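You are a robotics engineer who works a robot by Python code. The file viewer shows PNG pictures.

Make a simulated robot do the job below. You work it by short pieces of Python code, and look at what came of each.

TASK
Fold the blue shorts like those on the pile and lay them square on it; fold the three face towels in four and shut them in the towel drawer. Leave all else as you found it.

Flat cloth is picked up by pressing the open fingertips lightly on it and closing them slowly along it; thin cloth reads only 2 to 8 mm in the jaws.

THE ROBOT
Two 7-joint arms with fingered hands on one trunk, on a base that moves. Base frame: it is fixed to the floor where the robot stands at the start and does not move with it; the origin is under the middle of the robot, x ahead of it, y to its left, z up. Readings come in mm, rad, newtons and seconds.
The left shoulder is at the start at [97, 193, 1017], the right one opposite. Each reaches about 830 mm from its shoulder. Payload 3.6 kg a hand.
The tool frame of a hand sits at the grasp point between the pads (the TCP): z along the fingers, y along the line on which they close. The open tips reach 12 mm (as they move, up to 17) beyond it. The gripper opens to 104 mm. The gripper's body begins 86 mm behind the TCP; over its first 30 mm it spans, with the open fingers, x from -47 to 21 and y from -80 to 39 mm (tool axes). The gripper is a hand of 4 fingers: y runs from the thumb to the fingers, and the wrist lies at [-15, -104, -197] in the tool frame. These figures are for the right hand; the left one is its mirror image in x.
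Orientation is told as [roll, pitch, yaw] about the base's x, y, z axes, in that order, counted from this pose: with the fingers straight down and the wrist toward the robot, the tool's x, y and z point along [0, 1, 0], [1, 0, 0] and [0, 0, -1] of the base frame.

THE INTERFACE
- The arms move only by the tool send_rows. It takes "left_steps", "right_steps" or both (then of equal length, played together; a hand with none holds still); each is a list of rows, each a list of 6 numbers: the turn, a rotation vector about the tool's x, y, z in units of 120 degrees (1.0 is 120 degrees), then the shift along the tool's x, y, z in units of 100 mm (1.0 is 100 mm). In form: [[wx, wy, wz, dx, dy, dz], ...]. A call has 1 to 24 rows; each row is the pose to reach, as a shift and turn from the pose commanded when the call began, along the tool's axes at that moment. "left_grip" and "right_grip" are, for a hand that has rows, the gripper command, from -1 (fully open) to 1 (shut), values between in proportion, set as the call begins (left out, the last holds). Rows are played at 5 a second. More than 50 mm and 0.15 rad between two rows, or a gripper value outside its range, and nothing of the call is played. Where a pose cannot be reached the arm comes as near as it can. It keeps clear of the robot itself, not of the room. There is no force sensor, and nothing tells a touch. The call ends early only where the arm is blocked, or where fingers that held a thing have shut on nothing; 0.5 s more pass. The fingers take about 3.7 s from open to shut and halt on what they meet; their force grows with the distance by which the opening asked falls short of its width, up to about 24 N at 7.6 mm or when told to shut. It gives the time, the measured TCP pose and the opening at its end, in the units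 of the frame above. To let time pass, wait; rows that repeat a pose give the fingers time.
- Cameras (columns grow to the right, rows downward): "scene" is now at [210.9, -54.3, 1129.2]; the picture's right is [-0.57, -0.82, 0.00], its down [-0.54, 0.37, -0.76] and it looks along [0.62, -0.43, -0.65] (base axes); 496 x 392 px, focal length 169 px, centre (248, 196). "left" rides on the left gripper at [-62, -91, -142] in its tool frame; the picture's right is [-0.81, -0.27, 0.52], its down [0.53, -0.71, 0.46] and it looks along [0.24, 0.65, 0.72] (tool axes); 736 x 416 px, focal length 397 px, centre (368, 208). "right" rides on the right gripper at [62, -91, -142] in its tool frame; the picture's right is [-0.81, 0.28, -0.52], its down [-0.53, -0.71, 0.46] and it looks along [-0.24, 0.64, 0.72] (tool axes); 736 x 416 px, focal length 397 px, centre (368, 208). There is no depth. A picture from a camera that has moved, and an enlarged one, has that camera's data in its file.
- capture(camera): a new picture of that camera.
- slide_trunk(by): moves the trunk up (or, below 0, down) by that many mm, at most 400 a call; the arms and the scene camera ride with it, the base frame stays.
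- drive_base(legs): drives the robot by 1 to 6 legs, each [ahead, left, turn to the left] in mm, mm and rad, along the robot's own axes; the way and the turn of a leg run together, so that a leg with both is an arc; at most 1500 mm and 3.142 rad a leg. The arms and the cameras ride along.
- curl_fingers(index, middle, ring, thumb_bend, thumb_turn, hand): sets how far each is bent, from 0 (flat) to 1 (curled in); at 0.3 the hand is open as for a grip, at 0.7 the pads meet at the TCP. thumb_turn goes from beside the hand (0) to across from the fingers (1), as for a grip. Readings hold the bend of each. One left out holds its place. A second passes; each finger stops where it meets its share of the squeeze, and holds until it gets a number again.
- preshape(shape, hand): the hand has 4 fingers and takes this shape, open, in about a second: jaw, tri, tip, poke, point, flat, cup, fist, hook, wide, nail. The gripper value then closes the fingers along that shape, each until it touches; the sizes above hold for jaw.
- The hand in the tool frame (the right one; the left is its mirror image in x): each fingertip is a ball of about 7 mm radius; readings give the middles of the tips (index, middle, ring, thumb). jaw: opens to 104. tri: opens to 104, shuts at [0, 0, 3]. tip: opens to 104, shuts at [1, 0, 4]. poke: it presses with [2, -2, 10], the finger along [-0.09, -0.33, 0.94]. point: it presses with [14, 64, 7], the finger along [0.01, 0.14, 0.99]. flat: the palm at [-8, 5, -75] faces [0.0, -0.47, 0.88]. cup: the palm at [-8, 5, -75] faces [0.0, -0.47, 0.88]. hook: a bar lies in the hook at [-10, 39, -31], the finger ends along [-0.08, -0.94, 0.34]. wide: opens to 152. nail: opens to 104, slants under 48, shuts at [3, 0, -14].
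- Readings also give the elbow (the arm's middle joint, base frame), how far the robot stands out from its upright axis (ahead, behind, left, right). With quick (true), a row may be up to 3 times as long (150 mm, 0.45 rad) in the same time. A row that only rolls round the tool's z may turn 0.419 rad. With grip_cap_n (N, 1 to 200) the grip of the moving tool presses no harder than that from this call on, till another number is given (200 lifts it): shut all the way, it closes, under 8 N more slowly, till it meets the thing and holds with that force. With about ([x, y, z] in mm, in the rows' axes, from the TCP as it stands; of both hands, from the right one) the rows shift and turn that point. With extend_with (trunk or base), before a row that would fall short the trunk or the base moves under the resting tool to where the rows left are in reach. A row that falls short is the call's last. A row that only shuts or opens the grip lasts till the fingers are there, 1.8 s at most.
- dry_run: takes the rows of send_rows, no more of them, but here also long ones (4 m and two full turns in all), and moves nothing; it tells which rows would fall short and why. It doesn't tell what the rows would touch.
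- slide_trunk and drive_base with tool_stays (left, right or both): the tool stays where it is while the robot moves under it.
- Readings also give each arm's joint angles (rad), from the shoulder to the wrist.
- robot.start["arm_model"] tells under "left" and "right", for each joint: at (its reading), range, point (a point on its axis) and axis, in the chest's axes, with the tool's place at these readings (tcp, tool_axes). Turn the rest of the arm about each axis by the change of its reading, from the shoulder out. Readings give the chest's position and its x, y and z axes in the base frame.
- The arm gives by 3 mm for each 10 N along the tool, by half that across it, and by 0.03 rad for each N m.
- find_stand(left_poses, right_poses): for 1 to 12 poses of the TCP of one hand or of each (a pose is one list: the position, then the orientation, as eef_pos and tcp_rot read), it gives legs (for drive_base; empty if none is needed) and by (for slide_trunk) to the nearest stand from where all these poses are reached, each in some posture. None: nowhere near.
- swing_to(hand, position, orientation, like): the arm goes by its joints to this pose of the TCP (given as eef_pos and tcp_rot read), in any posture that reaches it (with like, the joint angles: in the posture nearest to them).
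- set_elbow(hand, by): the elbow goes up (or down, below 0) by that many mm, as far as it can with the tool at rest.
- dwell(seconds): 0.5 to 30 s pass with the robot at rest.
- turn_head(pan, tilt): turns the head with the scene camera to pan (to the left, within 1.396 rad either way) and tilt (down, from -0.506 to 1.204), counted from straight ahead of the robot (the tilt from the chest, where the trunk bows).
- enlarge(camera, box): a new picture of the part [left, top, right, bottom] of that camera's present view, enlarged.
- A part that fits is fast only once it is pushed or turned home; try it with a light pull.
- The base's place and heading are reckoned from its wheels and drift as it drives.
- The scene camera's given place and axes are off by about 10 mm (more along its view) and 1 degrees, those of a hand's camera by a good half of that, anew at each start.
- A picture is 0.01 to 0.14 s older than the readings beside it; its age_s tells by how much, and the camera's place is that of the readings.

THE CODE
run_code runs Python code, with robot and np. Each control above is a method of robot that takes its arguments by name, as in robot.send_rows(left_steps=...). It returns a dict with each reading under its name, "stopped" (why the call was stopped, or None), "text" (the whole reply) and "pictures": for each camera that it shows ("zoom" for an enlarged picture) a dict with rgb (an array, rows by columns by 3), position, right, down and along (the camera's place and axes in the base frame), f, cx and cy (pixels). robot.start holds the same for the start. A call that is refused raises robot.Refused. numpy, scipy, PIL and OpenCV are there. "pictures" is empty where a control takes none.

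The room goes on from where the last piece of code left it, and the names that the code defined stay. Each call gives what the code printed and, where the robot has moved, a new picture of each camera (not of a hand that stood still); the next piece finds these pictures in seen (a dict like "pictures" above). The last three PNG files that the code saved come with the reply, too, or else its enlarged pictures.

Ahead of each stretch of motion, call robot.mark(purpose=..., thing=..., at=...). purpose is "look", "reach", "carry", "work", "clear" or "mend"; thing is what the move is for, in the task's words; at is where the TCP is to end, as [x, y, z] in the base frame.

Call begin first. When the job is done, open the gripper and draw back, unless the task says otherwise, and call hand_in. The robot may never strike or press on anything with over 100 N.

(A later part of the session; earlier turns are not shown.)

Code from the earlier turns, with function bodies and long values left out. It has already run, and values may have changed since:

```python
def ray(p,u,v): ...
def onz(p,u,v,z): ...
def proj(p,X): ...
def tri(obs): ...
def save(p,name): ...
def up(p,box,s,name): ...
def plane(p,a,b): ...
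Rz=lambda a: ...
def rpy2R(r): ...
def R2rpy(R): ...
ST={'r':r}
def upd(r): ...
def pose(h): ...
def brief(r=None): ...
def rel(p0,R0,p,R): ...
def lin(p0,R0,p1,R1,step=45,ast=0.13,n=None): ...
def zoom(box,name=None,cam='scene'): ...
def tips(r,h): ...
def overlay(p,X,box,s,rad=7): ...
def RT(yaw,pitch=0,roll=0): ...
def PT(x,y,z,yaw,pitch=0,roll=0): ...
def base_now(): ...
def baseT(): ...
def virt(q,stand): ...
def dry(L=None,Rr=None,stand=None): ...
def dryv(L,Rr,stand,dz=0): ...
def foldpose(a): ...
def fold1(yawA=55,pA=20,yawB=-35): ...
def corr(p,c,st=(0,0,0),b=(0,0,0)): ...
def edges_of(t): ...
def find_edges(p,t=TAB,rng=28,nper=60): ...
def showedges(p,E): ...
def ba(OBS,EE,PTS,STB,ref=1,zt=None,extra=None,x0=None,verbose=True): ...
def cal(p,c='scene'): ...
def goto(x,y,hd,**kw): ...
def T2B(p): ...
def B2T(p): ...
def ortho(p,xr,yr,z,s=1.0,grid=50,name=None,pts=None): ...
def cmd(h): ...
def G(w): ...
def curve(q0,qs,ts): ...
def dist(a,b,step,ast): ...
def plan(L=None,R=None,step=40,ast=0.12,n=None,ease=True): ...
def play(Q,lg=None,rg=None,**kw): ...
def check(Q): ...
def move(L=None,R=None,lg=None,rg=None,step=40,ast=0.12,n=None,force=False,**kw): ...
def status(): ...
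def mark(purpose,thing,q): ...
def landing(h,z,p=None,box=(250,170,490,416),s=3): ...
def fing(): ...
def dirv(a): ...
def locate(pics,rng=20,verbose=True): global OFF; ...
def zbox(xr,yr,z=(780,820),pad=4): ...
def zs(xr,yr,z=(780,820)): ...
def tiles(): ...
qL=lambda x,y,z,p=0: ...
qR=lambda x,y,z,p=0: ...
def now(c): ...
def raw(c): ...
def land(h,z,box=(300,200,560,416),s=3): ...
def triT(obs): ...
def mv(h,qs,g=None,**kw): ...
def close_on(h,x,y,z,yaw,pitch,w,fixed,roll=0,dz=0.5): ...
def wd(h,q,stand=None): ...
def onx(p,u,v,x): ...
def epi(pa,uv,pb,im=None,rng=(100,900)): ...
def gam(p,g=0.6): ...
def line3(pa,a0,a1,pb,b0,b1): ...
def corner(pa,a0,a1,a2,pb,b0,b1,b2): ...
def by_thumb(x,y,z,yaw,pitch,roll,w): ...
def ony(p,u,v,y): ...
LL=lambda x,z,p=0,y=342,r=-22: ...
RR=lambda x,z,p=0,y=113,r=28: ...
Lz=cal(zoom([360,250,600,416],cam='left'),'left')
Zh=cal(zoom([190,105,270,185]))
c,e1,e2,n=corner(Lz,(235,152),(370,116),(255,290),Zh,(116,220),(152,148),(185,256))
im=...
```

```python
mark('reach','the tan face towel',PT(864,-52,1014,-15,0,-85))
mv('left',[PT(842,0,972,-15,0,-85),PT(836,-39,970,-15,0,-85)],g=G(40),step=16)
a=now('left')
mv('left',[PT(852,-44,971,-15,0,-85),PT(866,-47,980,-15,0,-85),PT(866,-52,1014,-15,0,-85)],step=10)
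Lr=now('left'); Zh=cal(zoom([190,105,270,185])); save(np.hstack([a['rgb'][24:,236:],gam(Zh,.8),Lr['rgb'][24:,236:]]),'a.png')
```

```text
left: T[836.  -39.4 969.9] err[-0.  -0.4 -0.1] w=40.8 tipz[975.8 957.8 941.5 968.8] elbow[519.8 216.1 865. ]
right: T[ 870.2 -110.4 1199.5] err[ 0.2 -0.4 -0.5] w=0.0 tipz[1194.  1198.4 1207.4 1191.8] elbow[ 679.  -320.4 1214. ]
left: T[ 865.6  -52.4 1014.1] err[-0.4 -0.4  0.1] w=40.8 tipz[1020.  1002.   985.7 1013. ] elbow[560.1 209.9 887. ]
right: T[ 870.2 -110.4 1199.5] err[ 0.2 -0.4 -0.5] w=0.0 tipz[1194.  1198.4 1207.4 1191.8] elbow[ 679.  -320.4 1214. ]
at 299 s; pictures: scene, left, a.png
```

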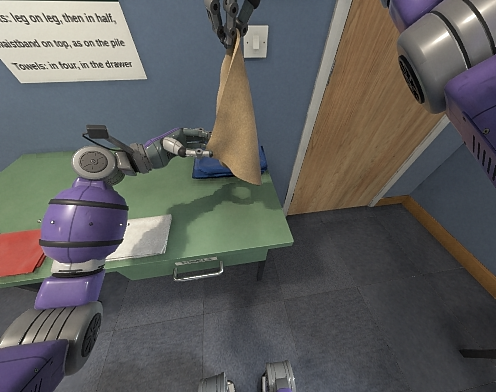

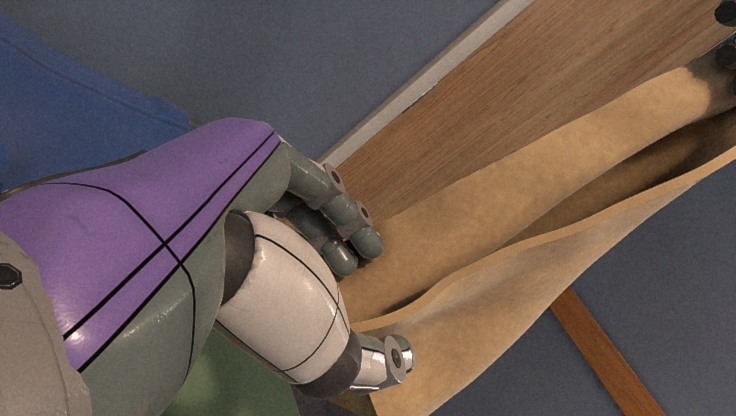

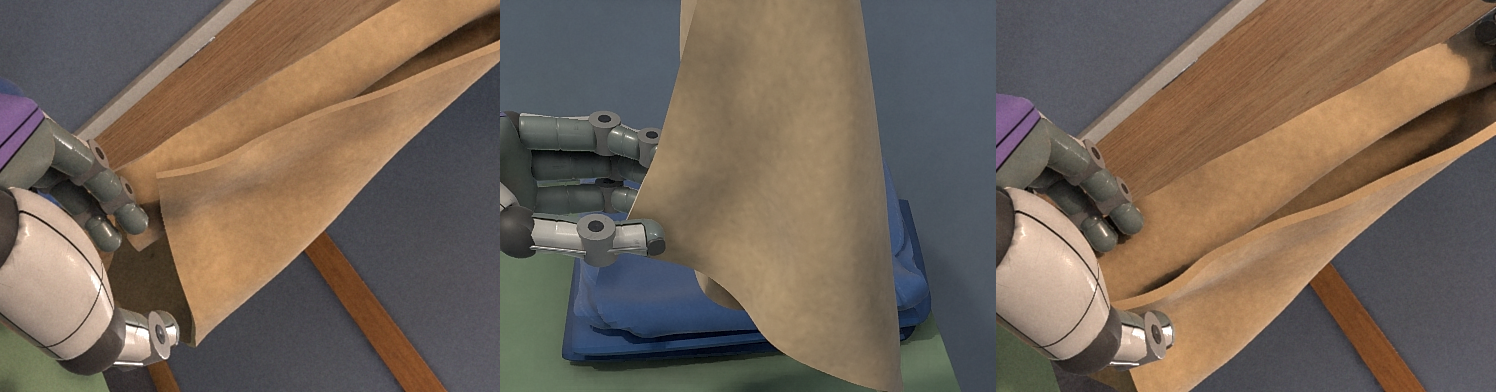

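```python
mark('work','the tan face towel',PT(830,22,1110,0,0,-25))
mv('left',[PT(859,-54,1016,-15,0,-85)],g=1,n=9,grip_cap_n=12); fing()
a=zoom([280,190,520,400],cam='left'); save(a,'b.png')
move(L=[PT(846,0,1055,-8,0,-56),PT(830,22,1110,0,0,-25)],R=[PT(852,-140,1165,62,5,-6),PT(830,-178,1108,0,0,8)],step=28,ast=0.13); fing()
Zh=cal(zoom([120,40,340,260])); save(gam(Zh,.8),'a.png')
```

```text
left: T[ 858.7  -54.  1015.5] err[-0.3 -0.  -0.5] w=0.0 tipz[1021.  1006.1  987.6 1014.7] elbow[556.5 210.8 885. ]
right: T[ 870.2 -110.4 1199.5] err[ 0.2 -0.4 -0.5] w=0.0 tipz[1194.  1198.4 1207.4 1191.8] elbow[ 679.  -320.4 1214. ]
L [[-5.8, 5.2, 3.6], [8.9, 3.6, 5.7], [28.0, -0.7, 0.1], [0.5, -9.7, 4.1]] [0.7, 0.7, 0.72, 0.7, 1.0] [-1.485, 0.002, -0.597]
R [[4.6, 4.8, 5.0], [-11.4, 0.5, 4.9], [-26.7, 0.9, 0.4], [0.9, -8.8, 6.6]] [0.68, 0.71, 0.72, 0.7, 1.0] [-0.314, -0.134, 1.845]
left: T[ 829.6   22.6 1109.9] err[-0.4  0.6 -0.1] w=0.0 tipz[1109.1 1100.9 1097.9 1106. ] elbow[ 639.   293.5 1068. ]
right: T[ 830.4 -177.7 1107.9] err[ 0.4  0.3 -0.1] w=0.0 tipz[1103.6 1101.6 1103.7 1104.4] elbow[ 612.9 -465.2 1195. ]
L [[-5.8, 5.2, 3.6], [8.9, 3.6, 5.7], [28.0, -0.7, 0.1], [0.5, -9.7, 4.1]] [0.7, 0.7, 0.72, 0.7, 1.0] [-0.44, 0.005, -0.335]
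R [[4.6, 4.8, 5.0], [-11.2, 2.3, 4.8], [-26.7, 0.9, 0.4], [0.1, -9.1, 3.6]] [0.68, 0.71, 0.72, 0.7, 1.0] [0.143, 0.0, -0.34]
at 308 s; pictures: scene, right, left, b.png, a.png
```

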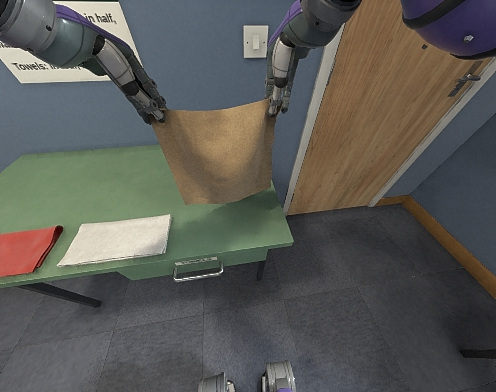

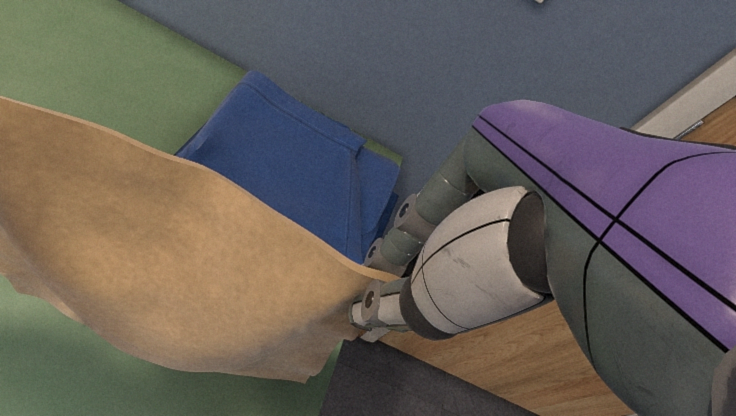

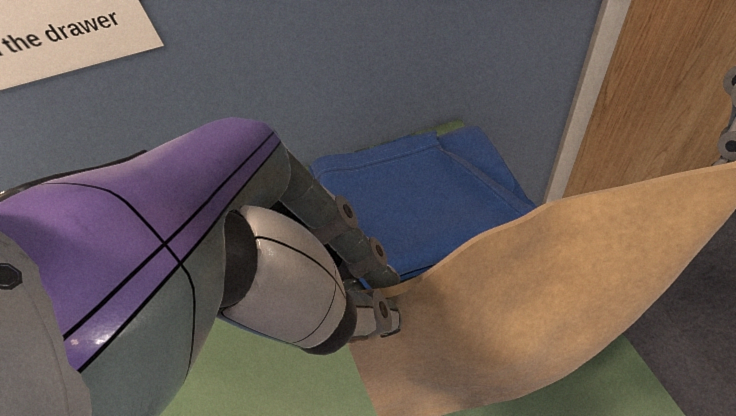

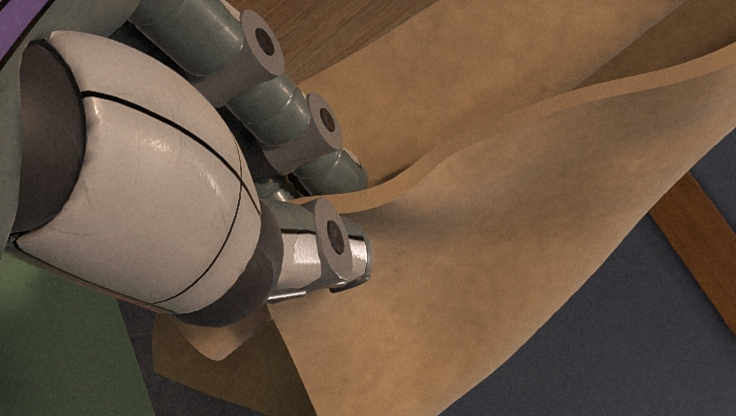

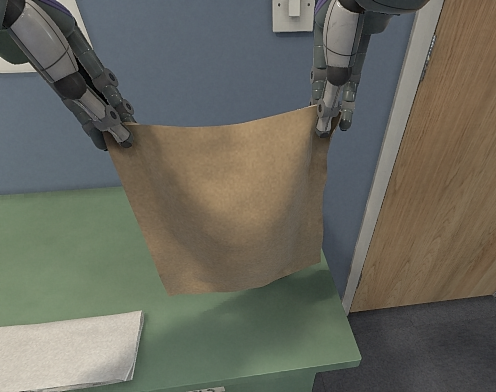

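```python
Rr=now('right'); Lr=now('left')
for n,uv in dict(bl=(168,295),br=(321,261),bm=(245,290),tl=(100,128),tr=(340,105),tm=(215,126),tr2=(312,106),tl2=(135,124),sl=(110,155),sr=(330,140)).items(): print(n,onx(Zh,*uv,830))
print(triT([(Rr,307,382),(Zh,321,261)]),triT([(Rr,307,382),(Zh,262,287)]))
```

```text
bl [830.   48.  852.7]
br [ 830.  -199.8  892.6]
bm [830.  -74.7 842.9]
tl [ 830.    43.8 1110.4]
tr [ 830.  -194.9 1119.8]
tm [ 830.   -65.5 1106.3]
tr2 [ 830.  -165.3 1120.3]
tl2 [ 830.    10.6 1112.3]
sl [ 830.    45.2 1083.7]
sr [ 830.  -189.  1084.5]
(array([ 847.2, -206.1,  874.7]), [0.0, 0.0]) (array([ 830.6, -152.9,  874. ]), [53.9, 53.9])
at 309 s; pictures: none, as the robot has not moved
```

```python
mark('work','the tan face towel',PT(902,31,905,0,0,-24))
LL=lambda x,z,p=0,y=31,r=-24:PT(x,y,z,0,p,r)
RR=lambda x,z,p=0,y=-183,r=8:PT(x,y,z-8,0,p,r)
W=[(740,1060,-5),(718,998,-5),(770,975,-5),(845,932,-3),(903,905,0)]
move(L=[LL(*w) for w in W],R=[RR(*w) for w in W],step=20)
Zh=cal(zoom([140,120,320,280])); save(gam(Zh,.8),'a.png')
ortho(Zh,(690,950),(-250,90),784,2.4,grid=20,name='b.png')
```

```text
left: T[902.7  30.2 905. ] err[-0.3 -0.8  0. ] w=0.0 tipz[904.1 896.2 893.5 901.1] elbow[592.6 304.9 985. ]
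right: T[ 902.6 -183.5  896.9] err[-0.4 -0.5 -0.1] w=0.0 tipz[892.6 890.6 892.7 893.4] elbow[ 624.2 -458.1 1094. ]
at 314 s; pictures: scene, right, left, a.png, b.png
```

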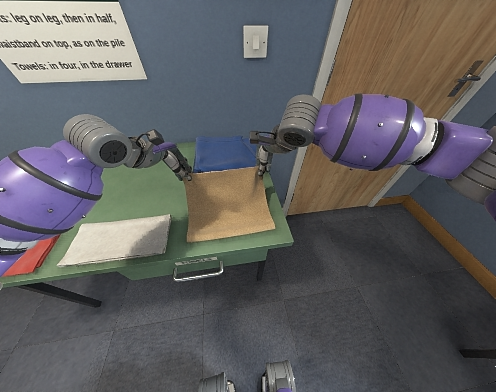

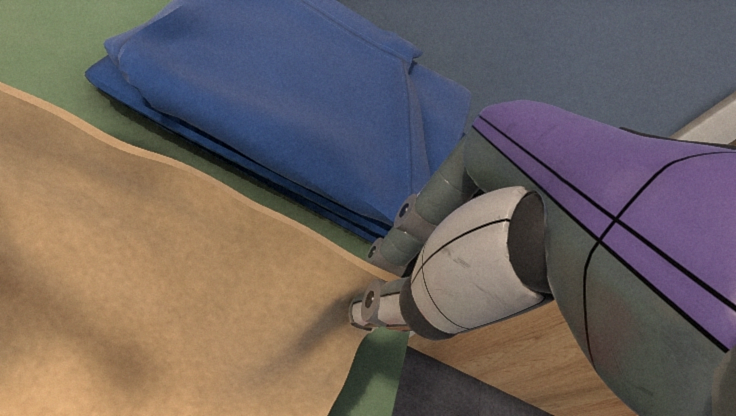

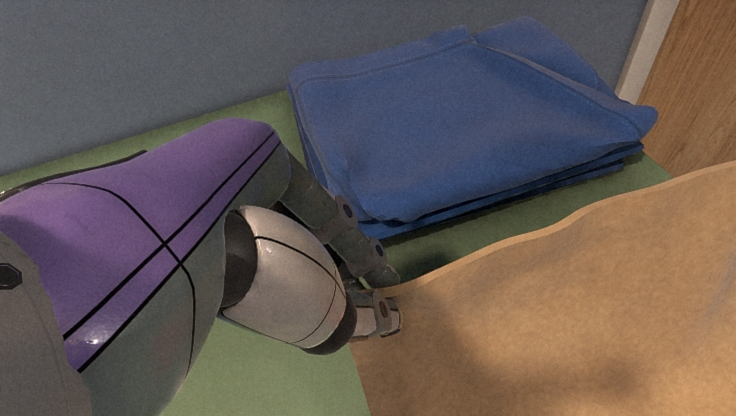

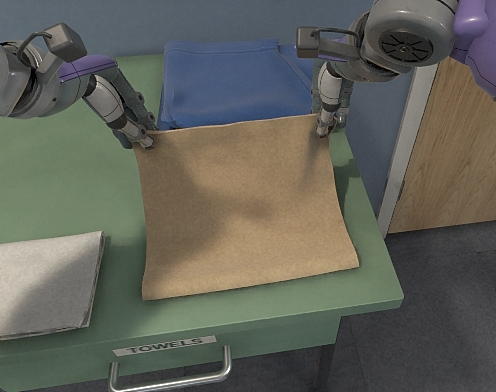

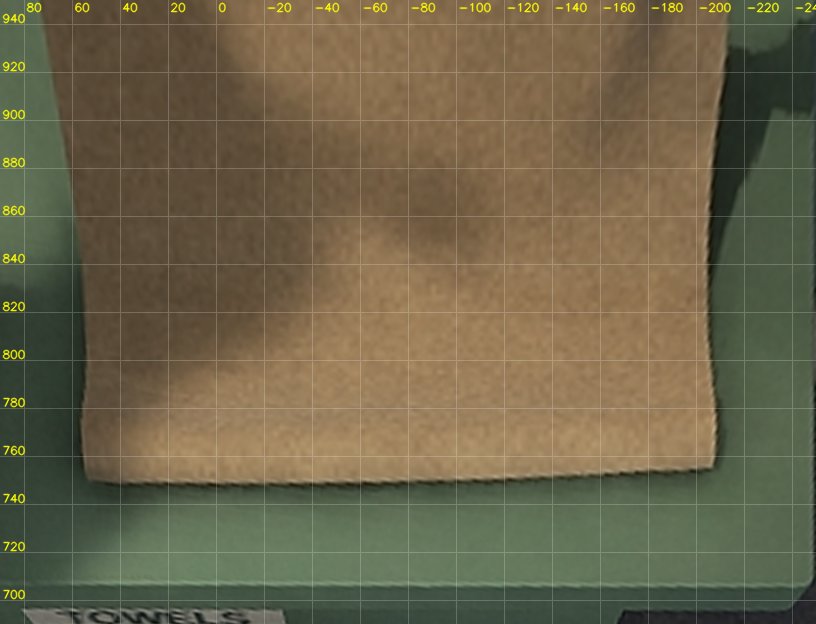

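```python
mark('work','the tan face towel',PT(935,32,905,0,0,-24))
move(L=[LL(935,905,0,y=33)],R=[RR(935,905,0,y=-184)],step=10)
Zh=cal(zoom([140,120,320,280])); save(gam(Zh,.8),'a.png')
ortho(Zh,(690,950),(-250,90),784,2.4,grid=20,name='b.png')
```

```text
left: T[934.1  32.5 904.6] err[-0.9 -0.5 -0.4] w=0.0 tipz[903.7 895.7 893.1 900.7] elbow[607.7 289.  990. ]
right: T[ 935.3 -184.3  896.9] err[ 0.3 -0.3 -0.1] w=0.0 tipz[892.6 890.5 892.7 893.4] elbow[ 636.7 -442.1 1097. ]
at 316 s; pictures: scene, right, left, a.png, b.png
```

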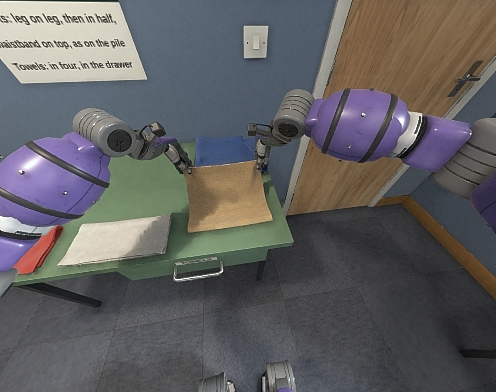

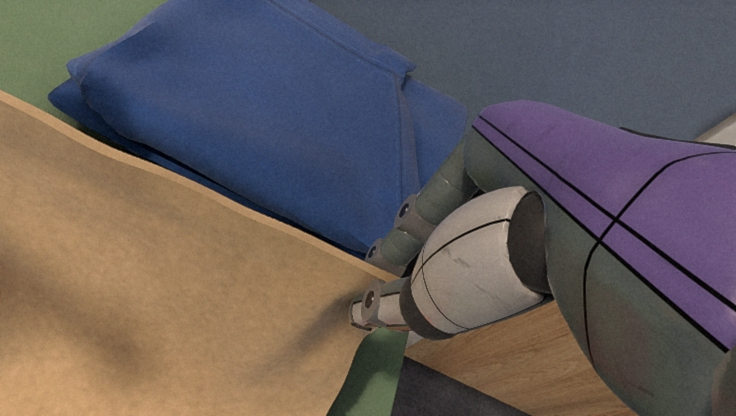

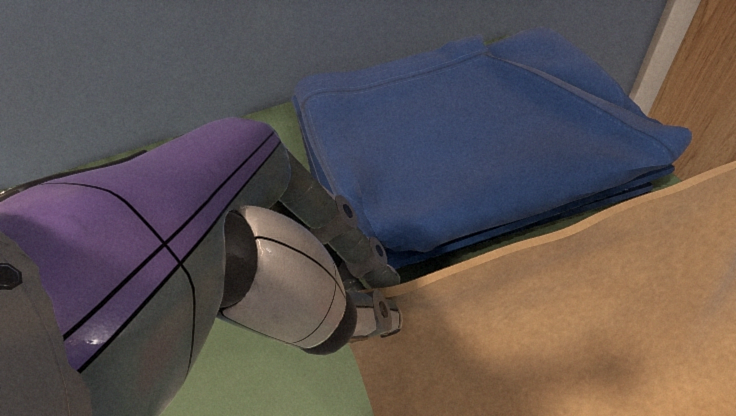

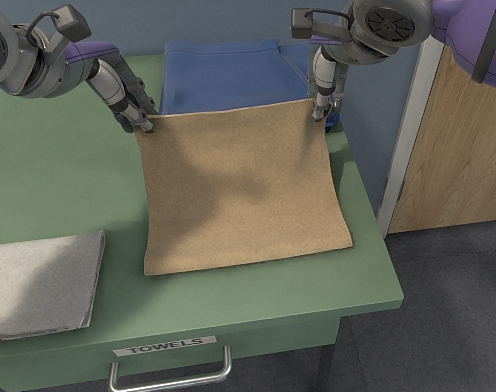

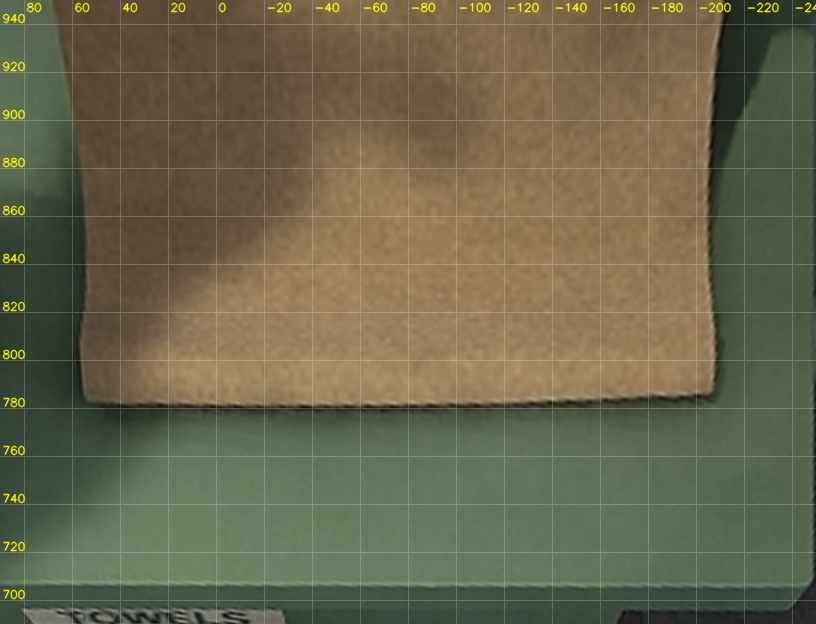

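```python
status()
p=now('scene'); save(p,'s.png')
pl=now('left'); save(pl,'l.png')
pr=now('right'); save(pr,'r.png')
```

```text
left: T[934.1  32.5 904.6] err[-0.9 -0.5 -0.4] w=0.0 tipz[903.7 895.7 893.1 900.7] elbow[607.7 289.  990. ]
right: T[ 935.3 -184.3  896.9] err[ 0.3 -0.3 -0.1] w=0.0 tipz[892.6 890.5 892.7 893.4] elbow[ 636.7 -442.1 1097. ]
at 318 s; pictures: s.png, l.png, r.png
```

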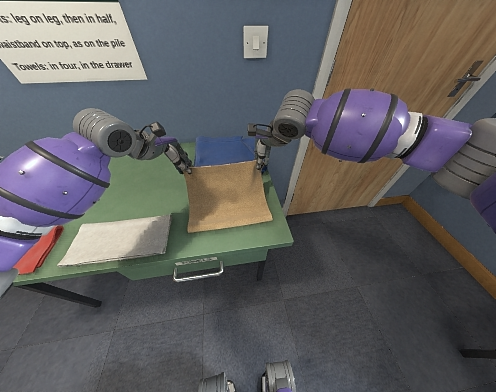

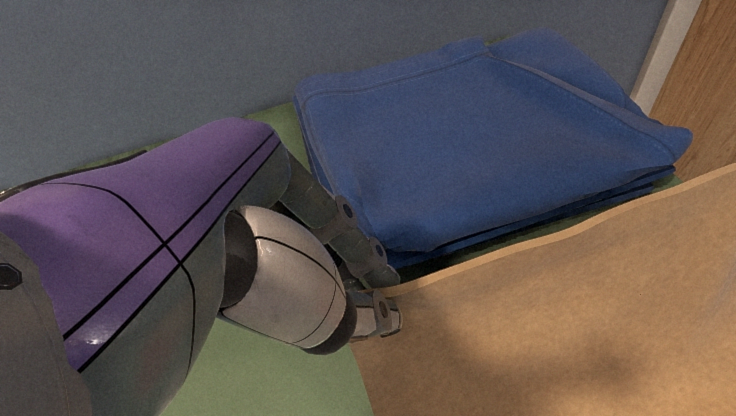

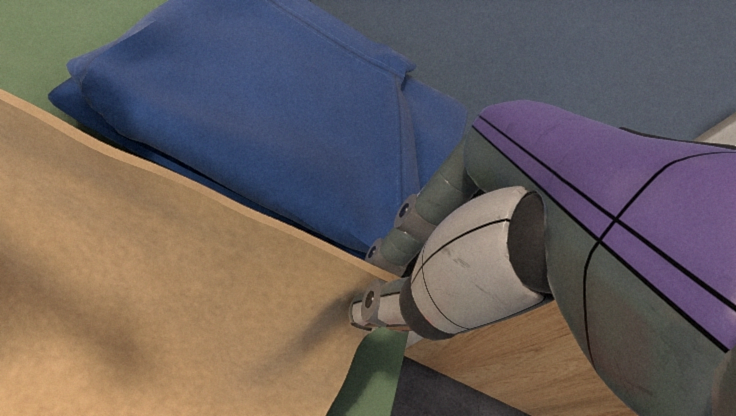

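```python
z=zoom([170,150,290,250],'z.png')
```

```text
at 318 s; pictures: z.png
```

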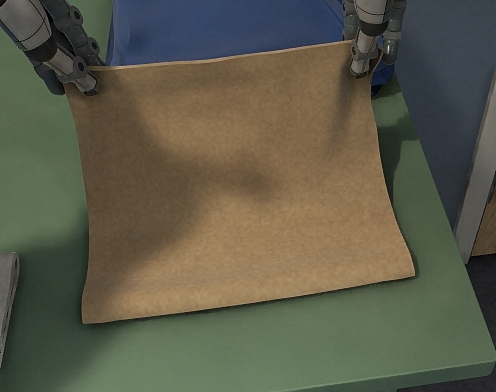

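```python
wp=[(880,985,0),(810,1040,-4),(735,1045,-10),(690,1010,-15),(688,972,-15)]
for w in wp: print(w,round(wd('left',LL(*w))),round(wd('right',RR(*w))))
Q=plan([LL(*w) for w in wp],[RR(*w) for w in wp],step=35); print(len(Q['left']),check(Q))
print(ST['r']['text'])
```

```text
(880, 985, 0) 393 398
(810, 1040, -4) 346 354
(735, 1045, -10) 297 308
(690, 1010, -15) 261 273
(688, 972, -15) 251 262
12 every row is in reach
clock: 315.5
left_eef_pos: [904.9, -269.5, 904.6]
left_tcp_rot: [-0.421, 0.004, -0.332]
left_width: 0.0
left_shape: jaw
left_bend: [0.7, 0.7, 0.72, 0.7, 1.0]
left_fingertips: [[-5.8, 5.2, 3.6], [8.9, 3.6, 5.7], [28.0, -0.7, 0.1], [0.5, -9.7, 4.1]]
left_joint angles: [1.463, 0.634, -0.784, 1.656, 0.894, -1.201, 0.873]
left_elbow: [681.0, 80.0, 990.0]
right_eef_pos: [834.8, -474.7, 896.9]
right_tcp_rot: [0.143, 0.002, -0.335]
right_width: 0.0
right_shape: jaw
right_bend: [0.68, 0.71, 0.72, 0.7, 1.0]
right_fingertips: [[4.6, 4.8, 5.0], [-11.2, 2.3, 4.8], [-26.7, 0.9, 0.4], [0.1, -9.1, 3.6]]
right_joint angles: [1.965, 0.696, -1.499, 1.639, 0.974, -1.094, 1.107]
right_elbow: [468.0, -620.0, 1097.0]
left joints allow a turn about the tool's z of: [1.745, -2.094]
right joints allow a turn about the tool's z of: [1.92, -1.745]
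trunk travel left (down, up): [-364.0, 172.0]
robot x, y, heading: [276.9, -158.1, -0.338]
stands out: [670.0, 270.0, 440.0, 440.0]
chest position: [334.5, -179.6, 1142.0]
chest axes: [[0.8104, -0.2864, -0.5112], [0.3332, 0.9429, 0.0], [0.482, -0.1703, 0.8595]]
head pan, tilt: [-0.152, 0.85]
at 318 s; pictures: scene
```

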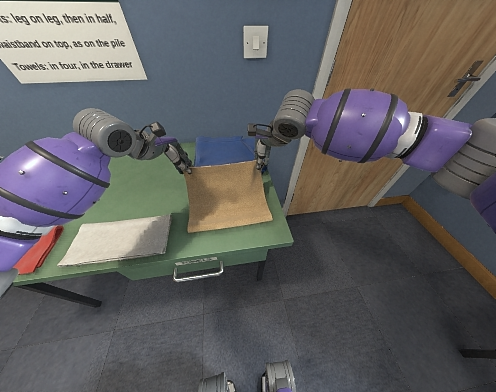

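```python
wp=[(885,985,0),(815,1042,-4),(740,1052,-10),(685,1040,-16)]
mark('mend','tan face towel',LL(*wp[-1]))
r=move([LL(*w) for w in wp],[RR(*w) for w in wp],step=32)
```

```text
left: T[ 684.5   31.3 1040.4] err[-0.5  0.3  0.4] w=0.0 tipz[1038.1 1030.9 1029.6 1039.3] elbow[ 581.2  359.2 1074. ]
right: T[ 684.5 -182.9 1032. ] err[-0.5  0.1  0. ] w=0.0 tipz[1026.5 1026.  1027.9 1031.1] elbow[ 582.4 -499.1 1175. ]
at 320 s; pictures: scene, right, left
```

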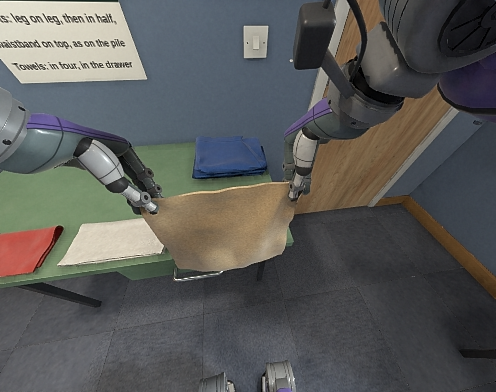

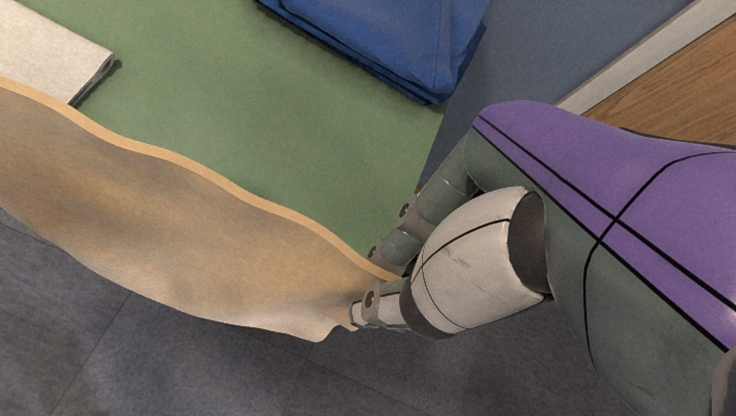

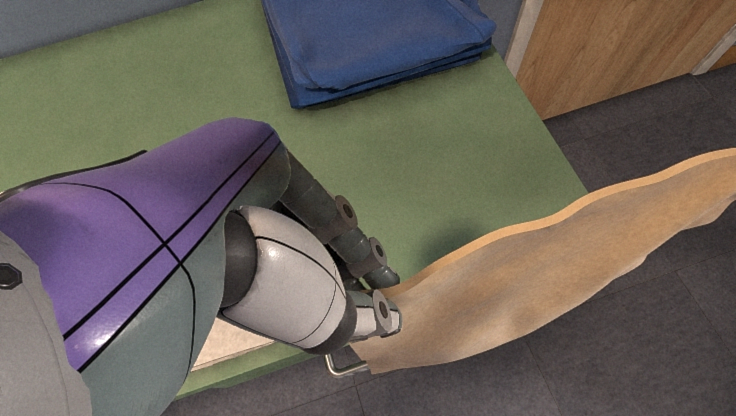

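```python
z=zoom([130,170,310,300],'z.png')
pl=now('left'); pr=now('right'); save(pl,'l.png'); save(pr,'r.png')
```

```text
at 323 s; pictures: z.png, l.png, r.png
```

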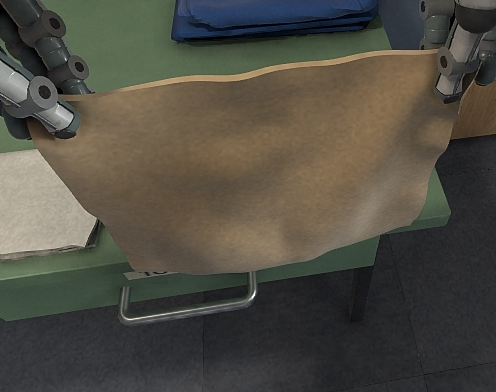

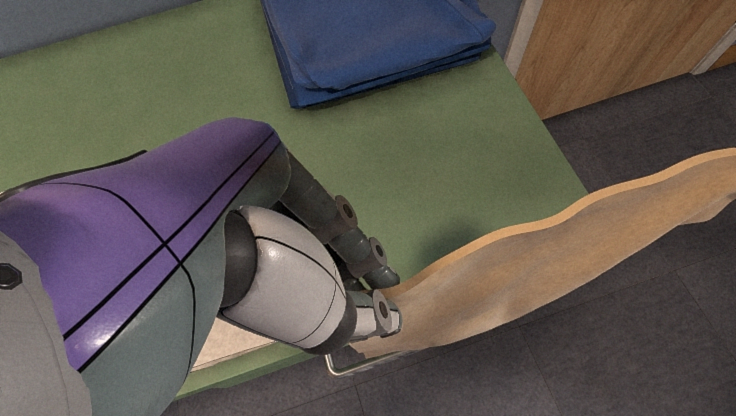

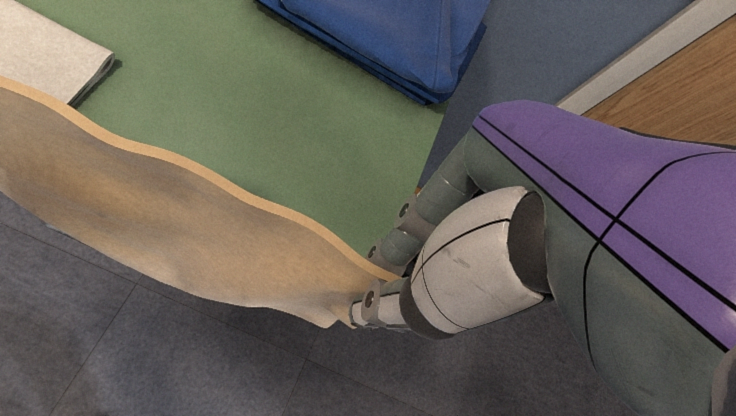

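```python
zc=cal(z)
for u,v in [(133,270),(240,273),(330,250),(412,222)]:
    print([np.round(B2T(onz(zc,u,v,h))) for h in (780,790,800)])
print(triT([(zc,412,222),(pr,325,328)]))
print(triT([(zc,133,270),(pl,358,362)]))
```

```text
[array([699.,  74., 780.]), array([695.,  70., 790.]), array([691.,  67., 800.])]
[array([681., -28., 780.]), array([677., -29., 790.]), array([673., -30., 800.])]
[array([ 690., -117.,  780.]), array([ 686., -116.,  790.]), array([ 682., -116.,  800.])]
[array([ 706., -206.,  780.]), array([ 702., -204.,  790.]), array([ 697., -201.,  800.])]
(array([ 686.6, -199.6,  821.9]), [5.0, 5.0])
(array([679.4,  59.4, 824.6]), [1.3, 1.3])
at 323 s; pictures: none, as the robot has not moved
```

```python
a=zoom([230,250,400,370],None,'right'); save(gam(a,0.75) if True else a,'a.png')
b=zoom([300,290,470,400],None,'left'); save(gam(b,0.7),'b.png')
c=zoom([160,235,300,290],'c.png')
```

```text
at 323 s; pictures: a.png, b.png, c.png
```

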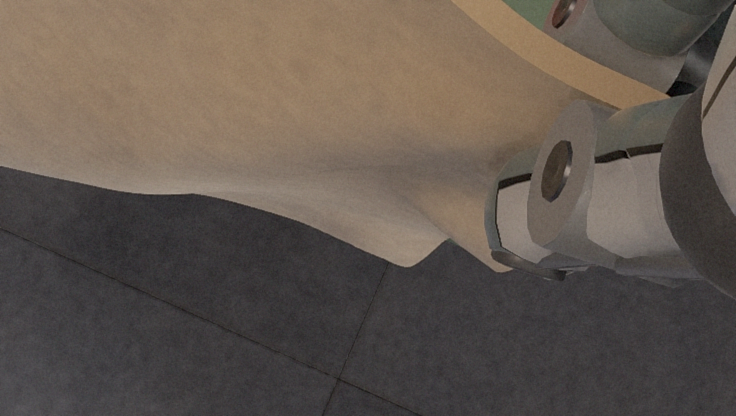

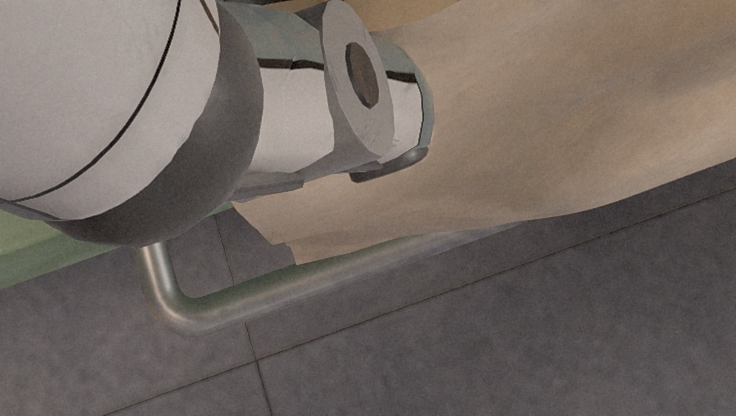

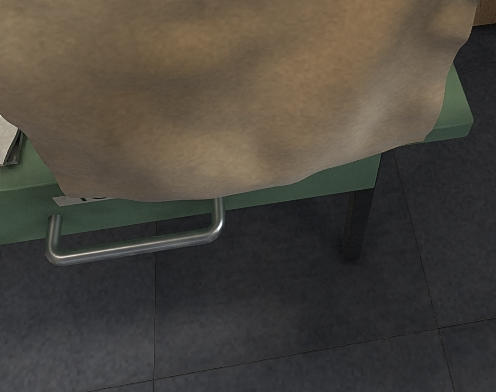

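```python
cc=cal(c); ac=cal(a,'right'); bc=cal(b,'left')
print(triT([(cc,66,197),(bc,297,264)]))
print(triT([(cc,421,141),(ac,408,267)]))
print(triT([(cc,444,103),(ac,408,267)]))
```

```text
(array([676.3,  53.6, 831.1]), [1.8, 1.8])
(array([ 691.4, -204.4,  795.5]), [6.3, 6.3])
(array([ 679. , -195.5,  881.1]), [1.5, 1.5])
at 323 s; pictures: none, as the robot has not moved
```

```python
wp=[(674,1005,-18),(682,968,-17),(745,962,-10),(825,938,-4),(898,907,0)]
for w in wp: print(w,round(wd('left',LL(*w))),round(wd('right',RR(*w))))
mark('work','tan face towel',LL(*wp[-1]))
r=move([LL(*w) for w in wp],[RR(*w) for w in wp],step=22)
```

```text
(674, 1005, -18) 255 268
(682, 968, -17) 252 263
(745, 962, -10) 290 298
(825, 938, -4) 350 355
(898, 907, 0) 413 416
left: T[897.3  30.8 906.2] err[-0.7 -0.2 -0.8] w=0.0 tipz[905.2 897.4 894.7 902.3] elbow[592.2 315.4 999. ]
right: T[ 898.2 -183.6  898.8] err[ 0.2 -0.6 -0.2] w=0.0 tipz[894.5 892.  894.8 895.2] elbow[ 623.6 -459.4 1097. ]
at 327 s; pictures: scene, right, left
```

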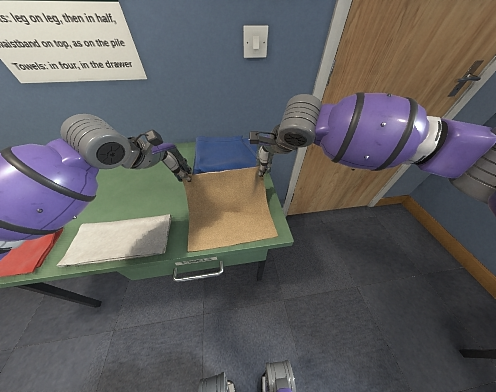

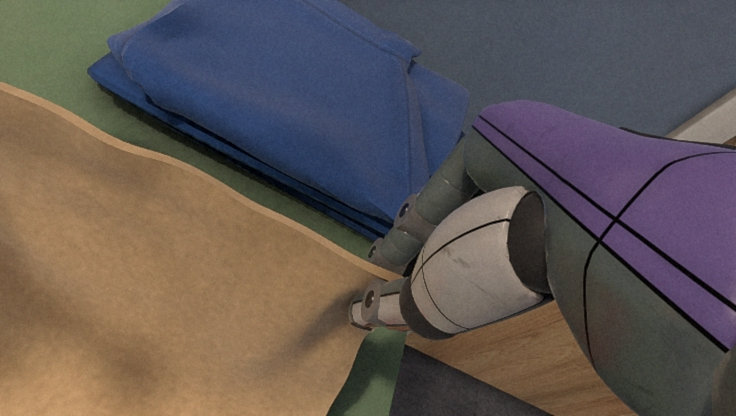

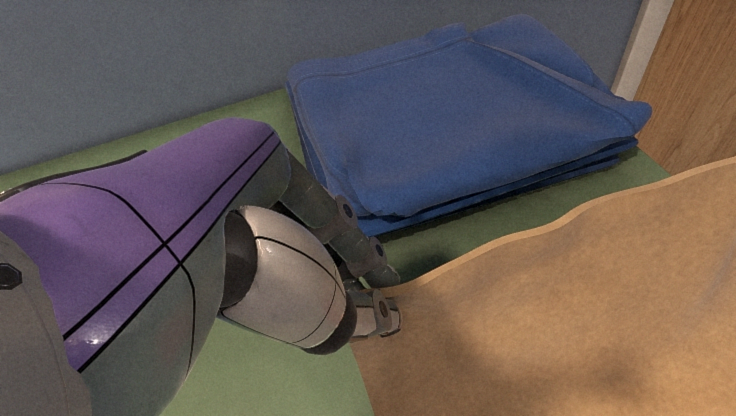

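```python
z=zoom([175,200,295,270],'z.png'); zc=cal(z)
ortho(zc,(680,900),(-260,110),783,s=2,name='o.png');
```

```text
at 329 s; pictures: z.png, o.png
```

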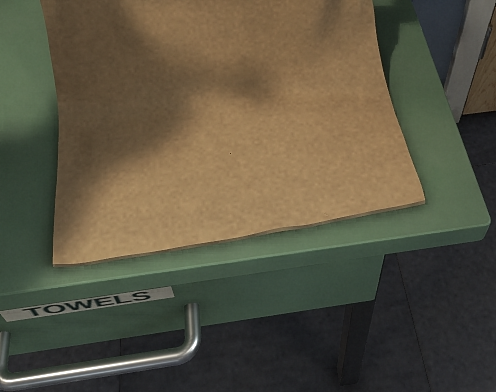

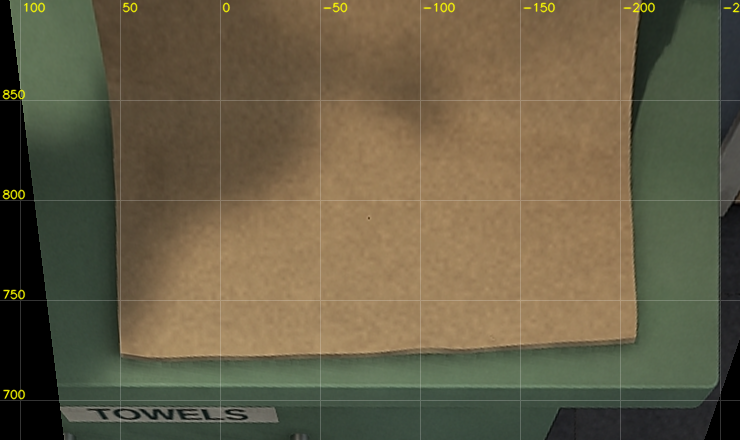

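```python
Lw=[LL(862,890,10,30,-22),LL(800,852,25,29,-20),LL(746,810,35,28,-18)]
Rw=[RR(866,890,10,-184),RR(810,853,25,-186),RR(762,816,35,-187)]
print([round(wd('left',q)) for q in Lw],[round(wd('right',q)) for q in Rw])
mark('work','tan face towel',Lw[-1])
r=move(Lw,Rw,step=20)
```

```text
[355, 293, 289] [358, 298, 292]
left: T[745.9  28.2 809.5] err[-0.1  0.2 -0.5] w=0.0 tipz[809.4 804.8 801.8 800.6] elbow[411.4 354.1 922. ]
right: T[ 761.4 -186.7  807.9] err[-0.6  0.3 -0.1] w=0.0 tipz[807.1 804.1 805.1 799.8] elbow[ 529.6 -502.7  993. ]
at 332 s; pictures: scene, right, left
```

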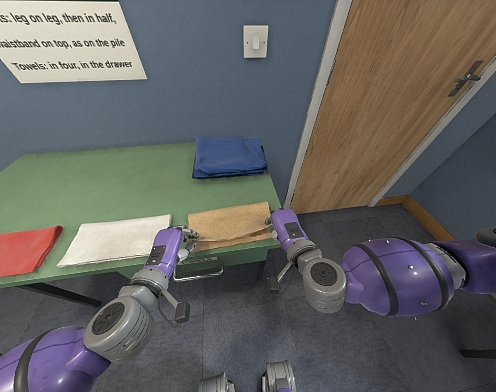

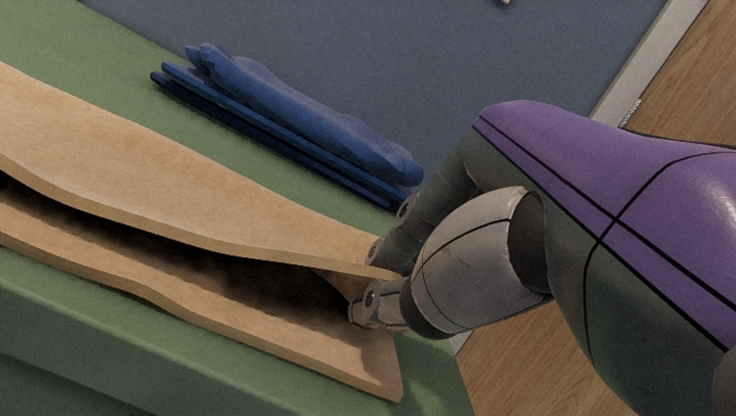

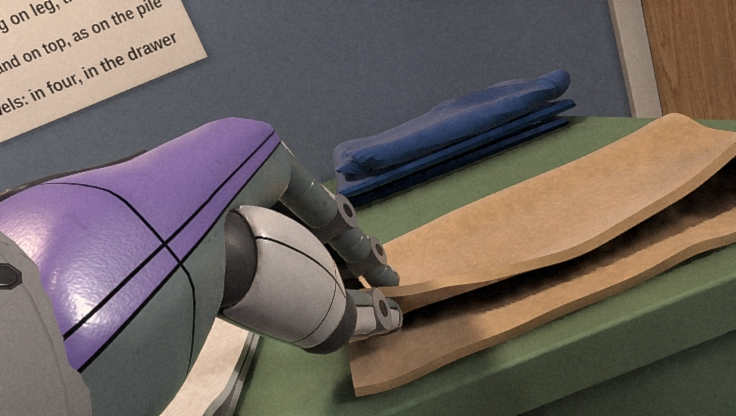

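```python
z=zoom([175,185,295,265],'z.png'); zc=cal(z)
ortho(zc,(680,900),(-260,110),786,s=2,name='o.png')
pl=now('left'); pr=now('right')
print('left low corner',B2T(onz(pl,357,396,779.5)),'right low corner',B2T(onz(pr,402,402,779.5)))
```

```text
left low corner [725.3  46.8 779.5] right low corner [ 734.8 -209.7  779.5]
at 332 s; pictures: z.png, o.png
```

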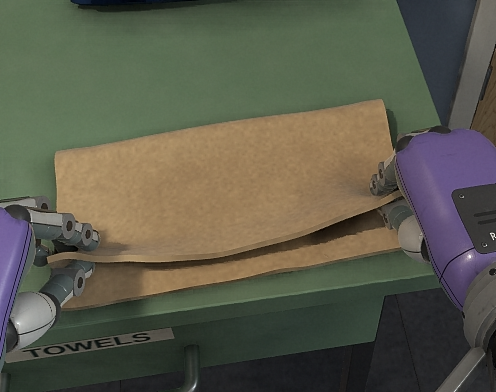

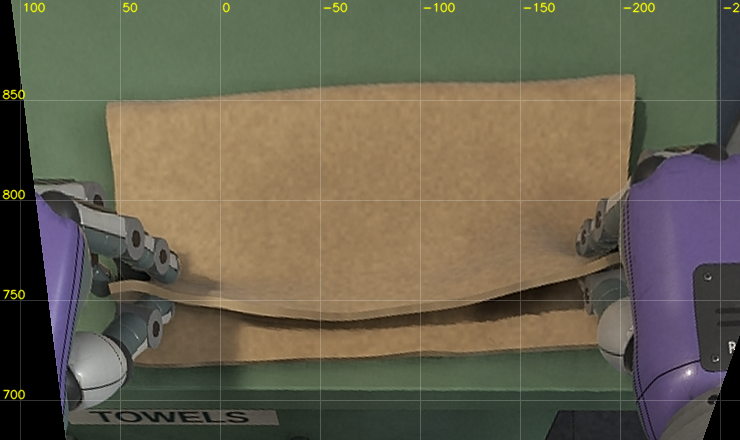

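```python
mark('clear','tan face towel',PT(830,168,930,0,0,-18))
r=move([PT(741,28,816,0,35,-18)],[PT(757,-187,814,0,35,8)],G(32),G(32),n=6)
Lw=[PT(724,42,818,0,30,-18),PT(735,83,852,0,14,-16),PT(770,130,915,0,5,-12)]
Rw=[PT(738,-201,816,0,30,8),PT(745,-242,850,0,14,8),PT(770,-290,915,0,5,8)]
mark('clear','tan face towel',Lw[-1])
r=move(Lw,Rw,step=22)
```

```text
left: T[740.7  28.2 815.7] err[-0.3  0.2 -0.3] w=33.4 tipz[828.  822.9 821.9 798.6] elbow[409.5 356.6 924. ]
right: T[ 756.6 -187.1  813.2] err[-0.4 -0.1 -0.8] w=31.9 tipz[824.2 822.3 823.2 797. ] elbow[ 527.1 -504.6  994. ]
left: T[770.3 130.1 915.2] err[0.3 0.1 0.2] w=33.4 tipz[915.6 910.6 911.3 909.6] elbow[ 472.9  411.5 1049. ]
right: T[ 769.8 -289.8  915. ] err[-0.2  0.2  0. ] w=32.1 tipz[914.6 912.  912.4 909.9] elbow[ 472.2 -562.9 1115. ]
at 336 s; pictures: scene, right, left
```

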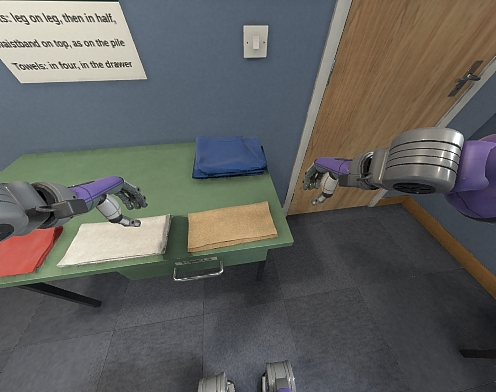

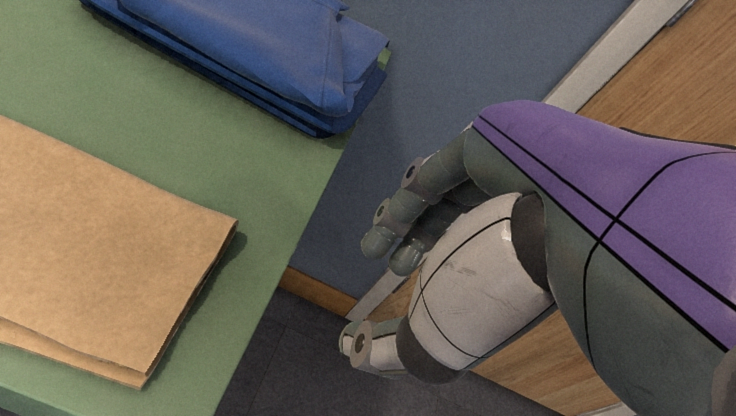

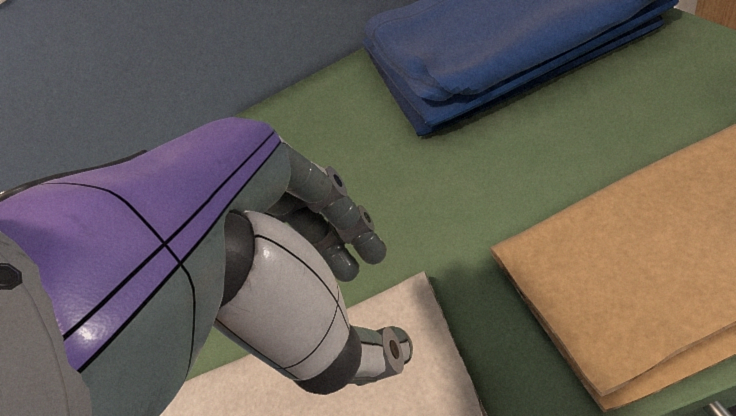

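```python
z=zoom([175,190,295,265],'z.png'); zc=cal(z)
ortho(zc,(680,900),(-260,110),786,s=2,name='o.png')
d=zoom([110,235,280,300],'d.png'); dc=cal(d)
```

```text
at 336 s; pictures: z.png, o.png, d.png
```

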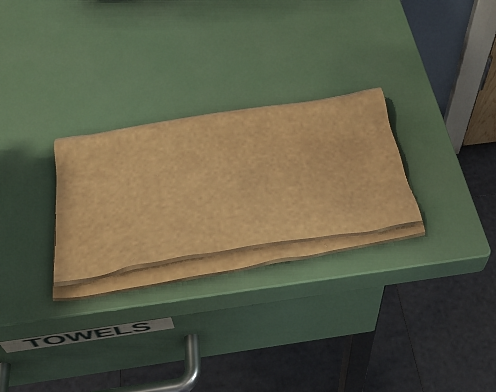

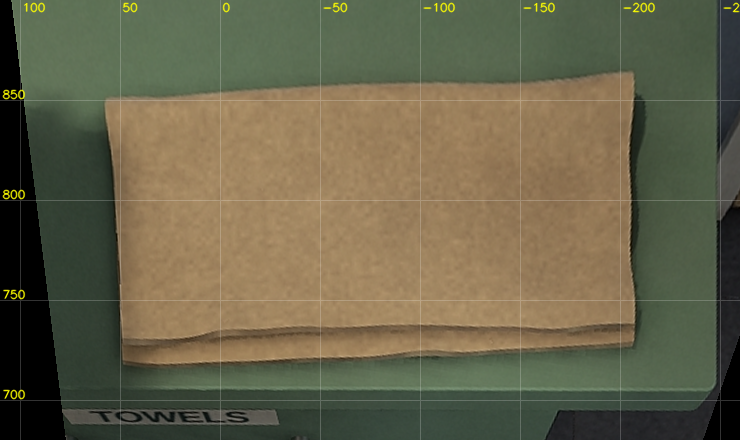

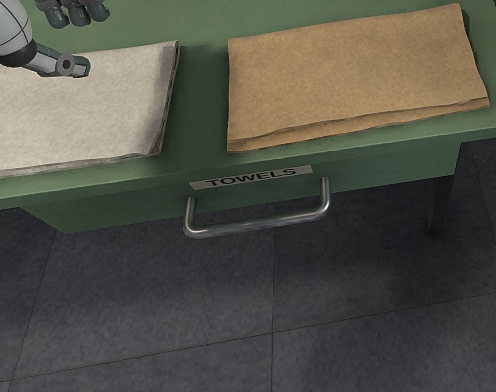

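```python
X,e=triT([(cc,52,261),(bc,180,325)]); print(X,e)
h=X[2]
for u,v in [(187,236),(326,213),(191,198),(326,178)]: print(B2T(onz(dc,u,v,h)))
for u,v in [(66,233),(454,175),(189,184),(313,172)]: print([onx(dc,u,v,x).round() for x in (711,717,730)])
```

```text
[682.1 104.  695.9] [2.7, 2.7]
[679.6 107.4 695.9]
[680.3 -31.3 695.9]
[717.2 108.2 695.9]
[716.5 -33.2 695.9]
[array([711., 243., 669.]), array([717., 252., 653.]), array([730., 273., 617.])]
[array([ 711., -177.,  661.]), array([ 717., -180.,  644.]), array([ 730., -186.,  609.])]
[array([711.,  94., 746.]), array([717.,  99., 732.]), array([730., 110., 702.])]
[array([711., -23., 730.]), array([717., -22., 716.]), array([730., -18., 684.])]
at 336 s; pictures: none, as the robot has not moved
```

```python
for stand in [(240,200,0),(250,190,0)]:
    print(stand)
    for nm,h,qs in [('handle','right',[PT(640,48,740,0,45),PT(685,48,690,0,45),PT(530,48,690,0,45),PT(385,48,690,0,45)]),
                ('handle30','right',[PT(640,48,760,0,30),PT(685,48,690,0,30),PT(530,48,690,0,30),PT(385,48,690,0,30)]),
                ('tan','right',[PT(790,-77,900,90,0),PT(790,-77,795,90,0)]),
                ('whiteR','right',[PT(790,238,900,90,0),PT(790,238,795,90,0)]),
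                ('whiteL','left',[PT(790,238,900,-90,0),PT(790,238,795,-90,0)]),
                ('red','left',[PT(790,551,900,-90,0),PT(790,551,795,-90,0)]),
                ('dropR','right',[PT(480,-90,830,0,-30),PT(590,-90,690,0,-40)]),
                ('dropL','left',[PT(480,160,830,0,-30),PT(590,160,690,0,-40)])]:
        print(nm,[round(wd(h,q,stand)) for q in qs],dryv(qs if h=='left' else None,qs if h=='right' else None,stand)[:260])
```

```text
(240, 200, 0)
handle [344, 406, 376, 403] every row is in reach
handle30 [286, 369, 324, 346] every row is in reach
tan [522, 540] every row is in reach
whiteR [504, 522] every row is in reach
whiteL [490, 508] every row is in reach
red [554, 570] every row is in reach
dropR [218, 404] right hand would fall short: row 1 (row 1: joint 4 at its end (1 is at the shoulder); short by 137.0 mm and 0.332 rad; another posture of the arm reaches the last pose
dropL [286, 445] left hand would fall short: row 1 (row 1: joint 4 at its end (1 is at the shoulder); short by 253.0 mm and 0.471 rad; another posture of the arm reaches the last pose
(250, 190, 0)
handle [342, 403, 377, 408] right hand would fall short: row 1 (row 1: joint 4 at its end (1 is at the shoulder); short by 153.0 mm and 0.524 rad; another posture of the arm reaches the last pose
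handle30 [283, 365, 325, 350] right hand would fall short: row 1, 4 (row 1: joint 4 at its end (1 is at the shoulder); short by 129.0 mm and 0.314 rad; the last pose is in reach with the trunk moved by 50.0 mm
tan [510, 527] every row is in reach
whiteR [497, 515] every row is in reach
whiteL [479, 497] every row is in reach
red [550, 566] every row is in reach
dropR [205, 394] right hand would fall short: row 1 (row 1: joint 4 at its end (1 is at the shoulder); short by 161.0 mm and 0.384 rad; another posture of the arm reaches the last pose
dropL [272, 433] left hand would fall short: row 1 (row 1: joint 4 at its end (1 is at the shoulder); short by 257.0 mm and 0.471 rad; another posture of the arm reaches the last pose
at 336 s; pictures: scene
```

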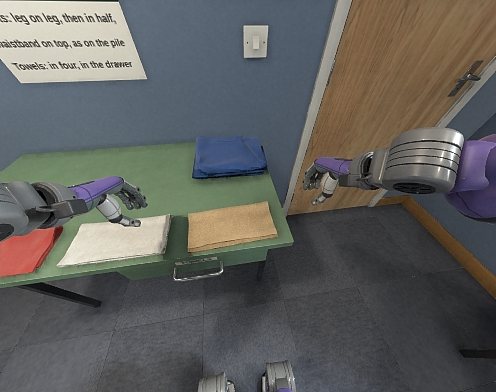

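```python
mark('reach','towel drawer',PT(705,-22,915,0))
r=goto(240,200,0)
```

```text
drive None (array([247.3, 189.5]), np.float64(-0.058146696731268384))
at 339 s; pictures: scene, right, left
```

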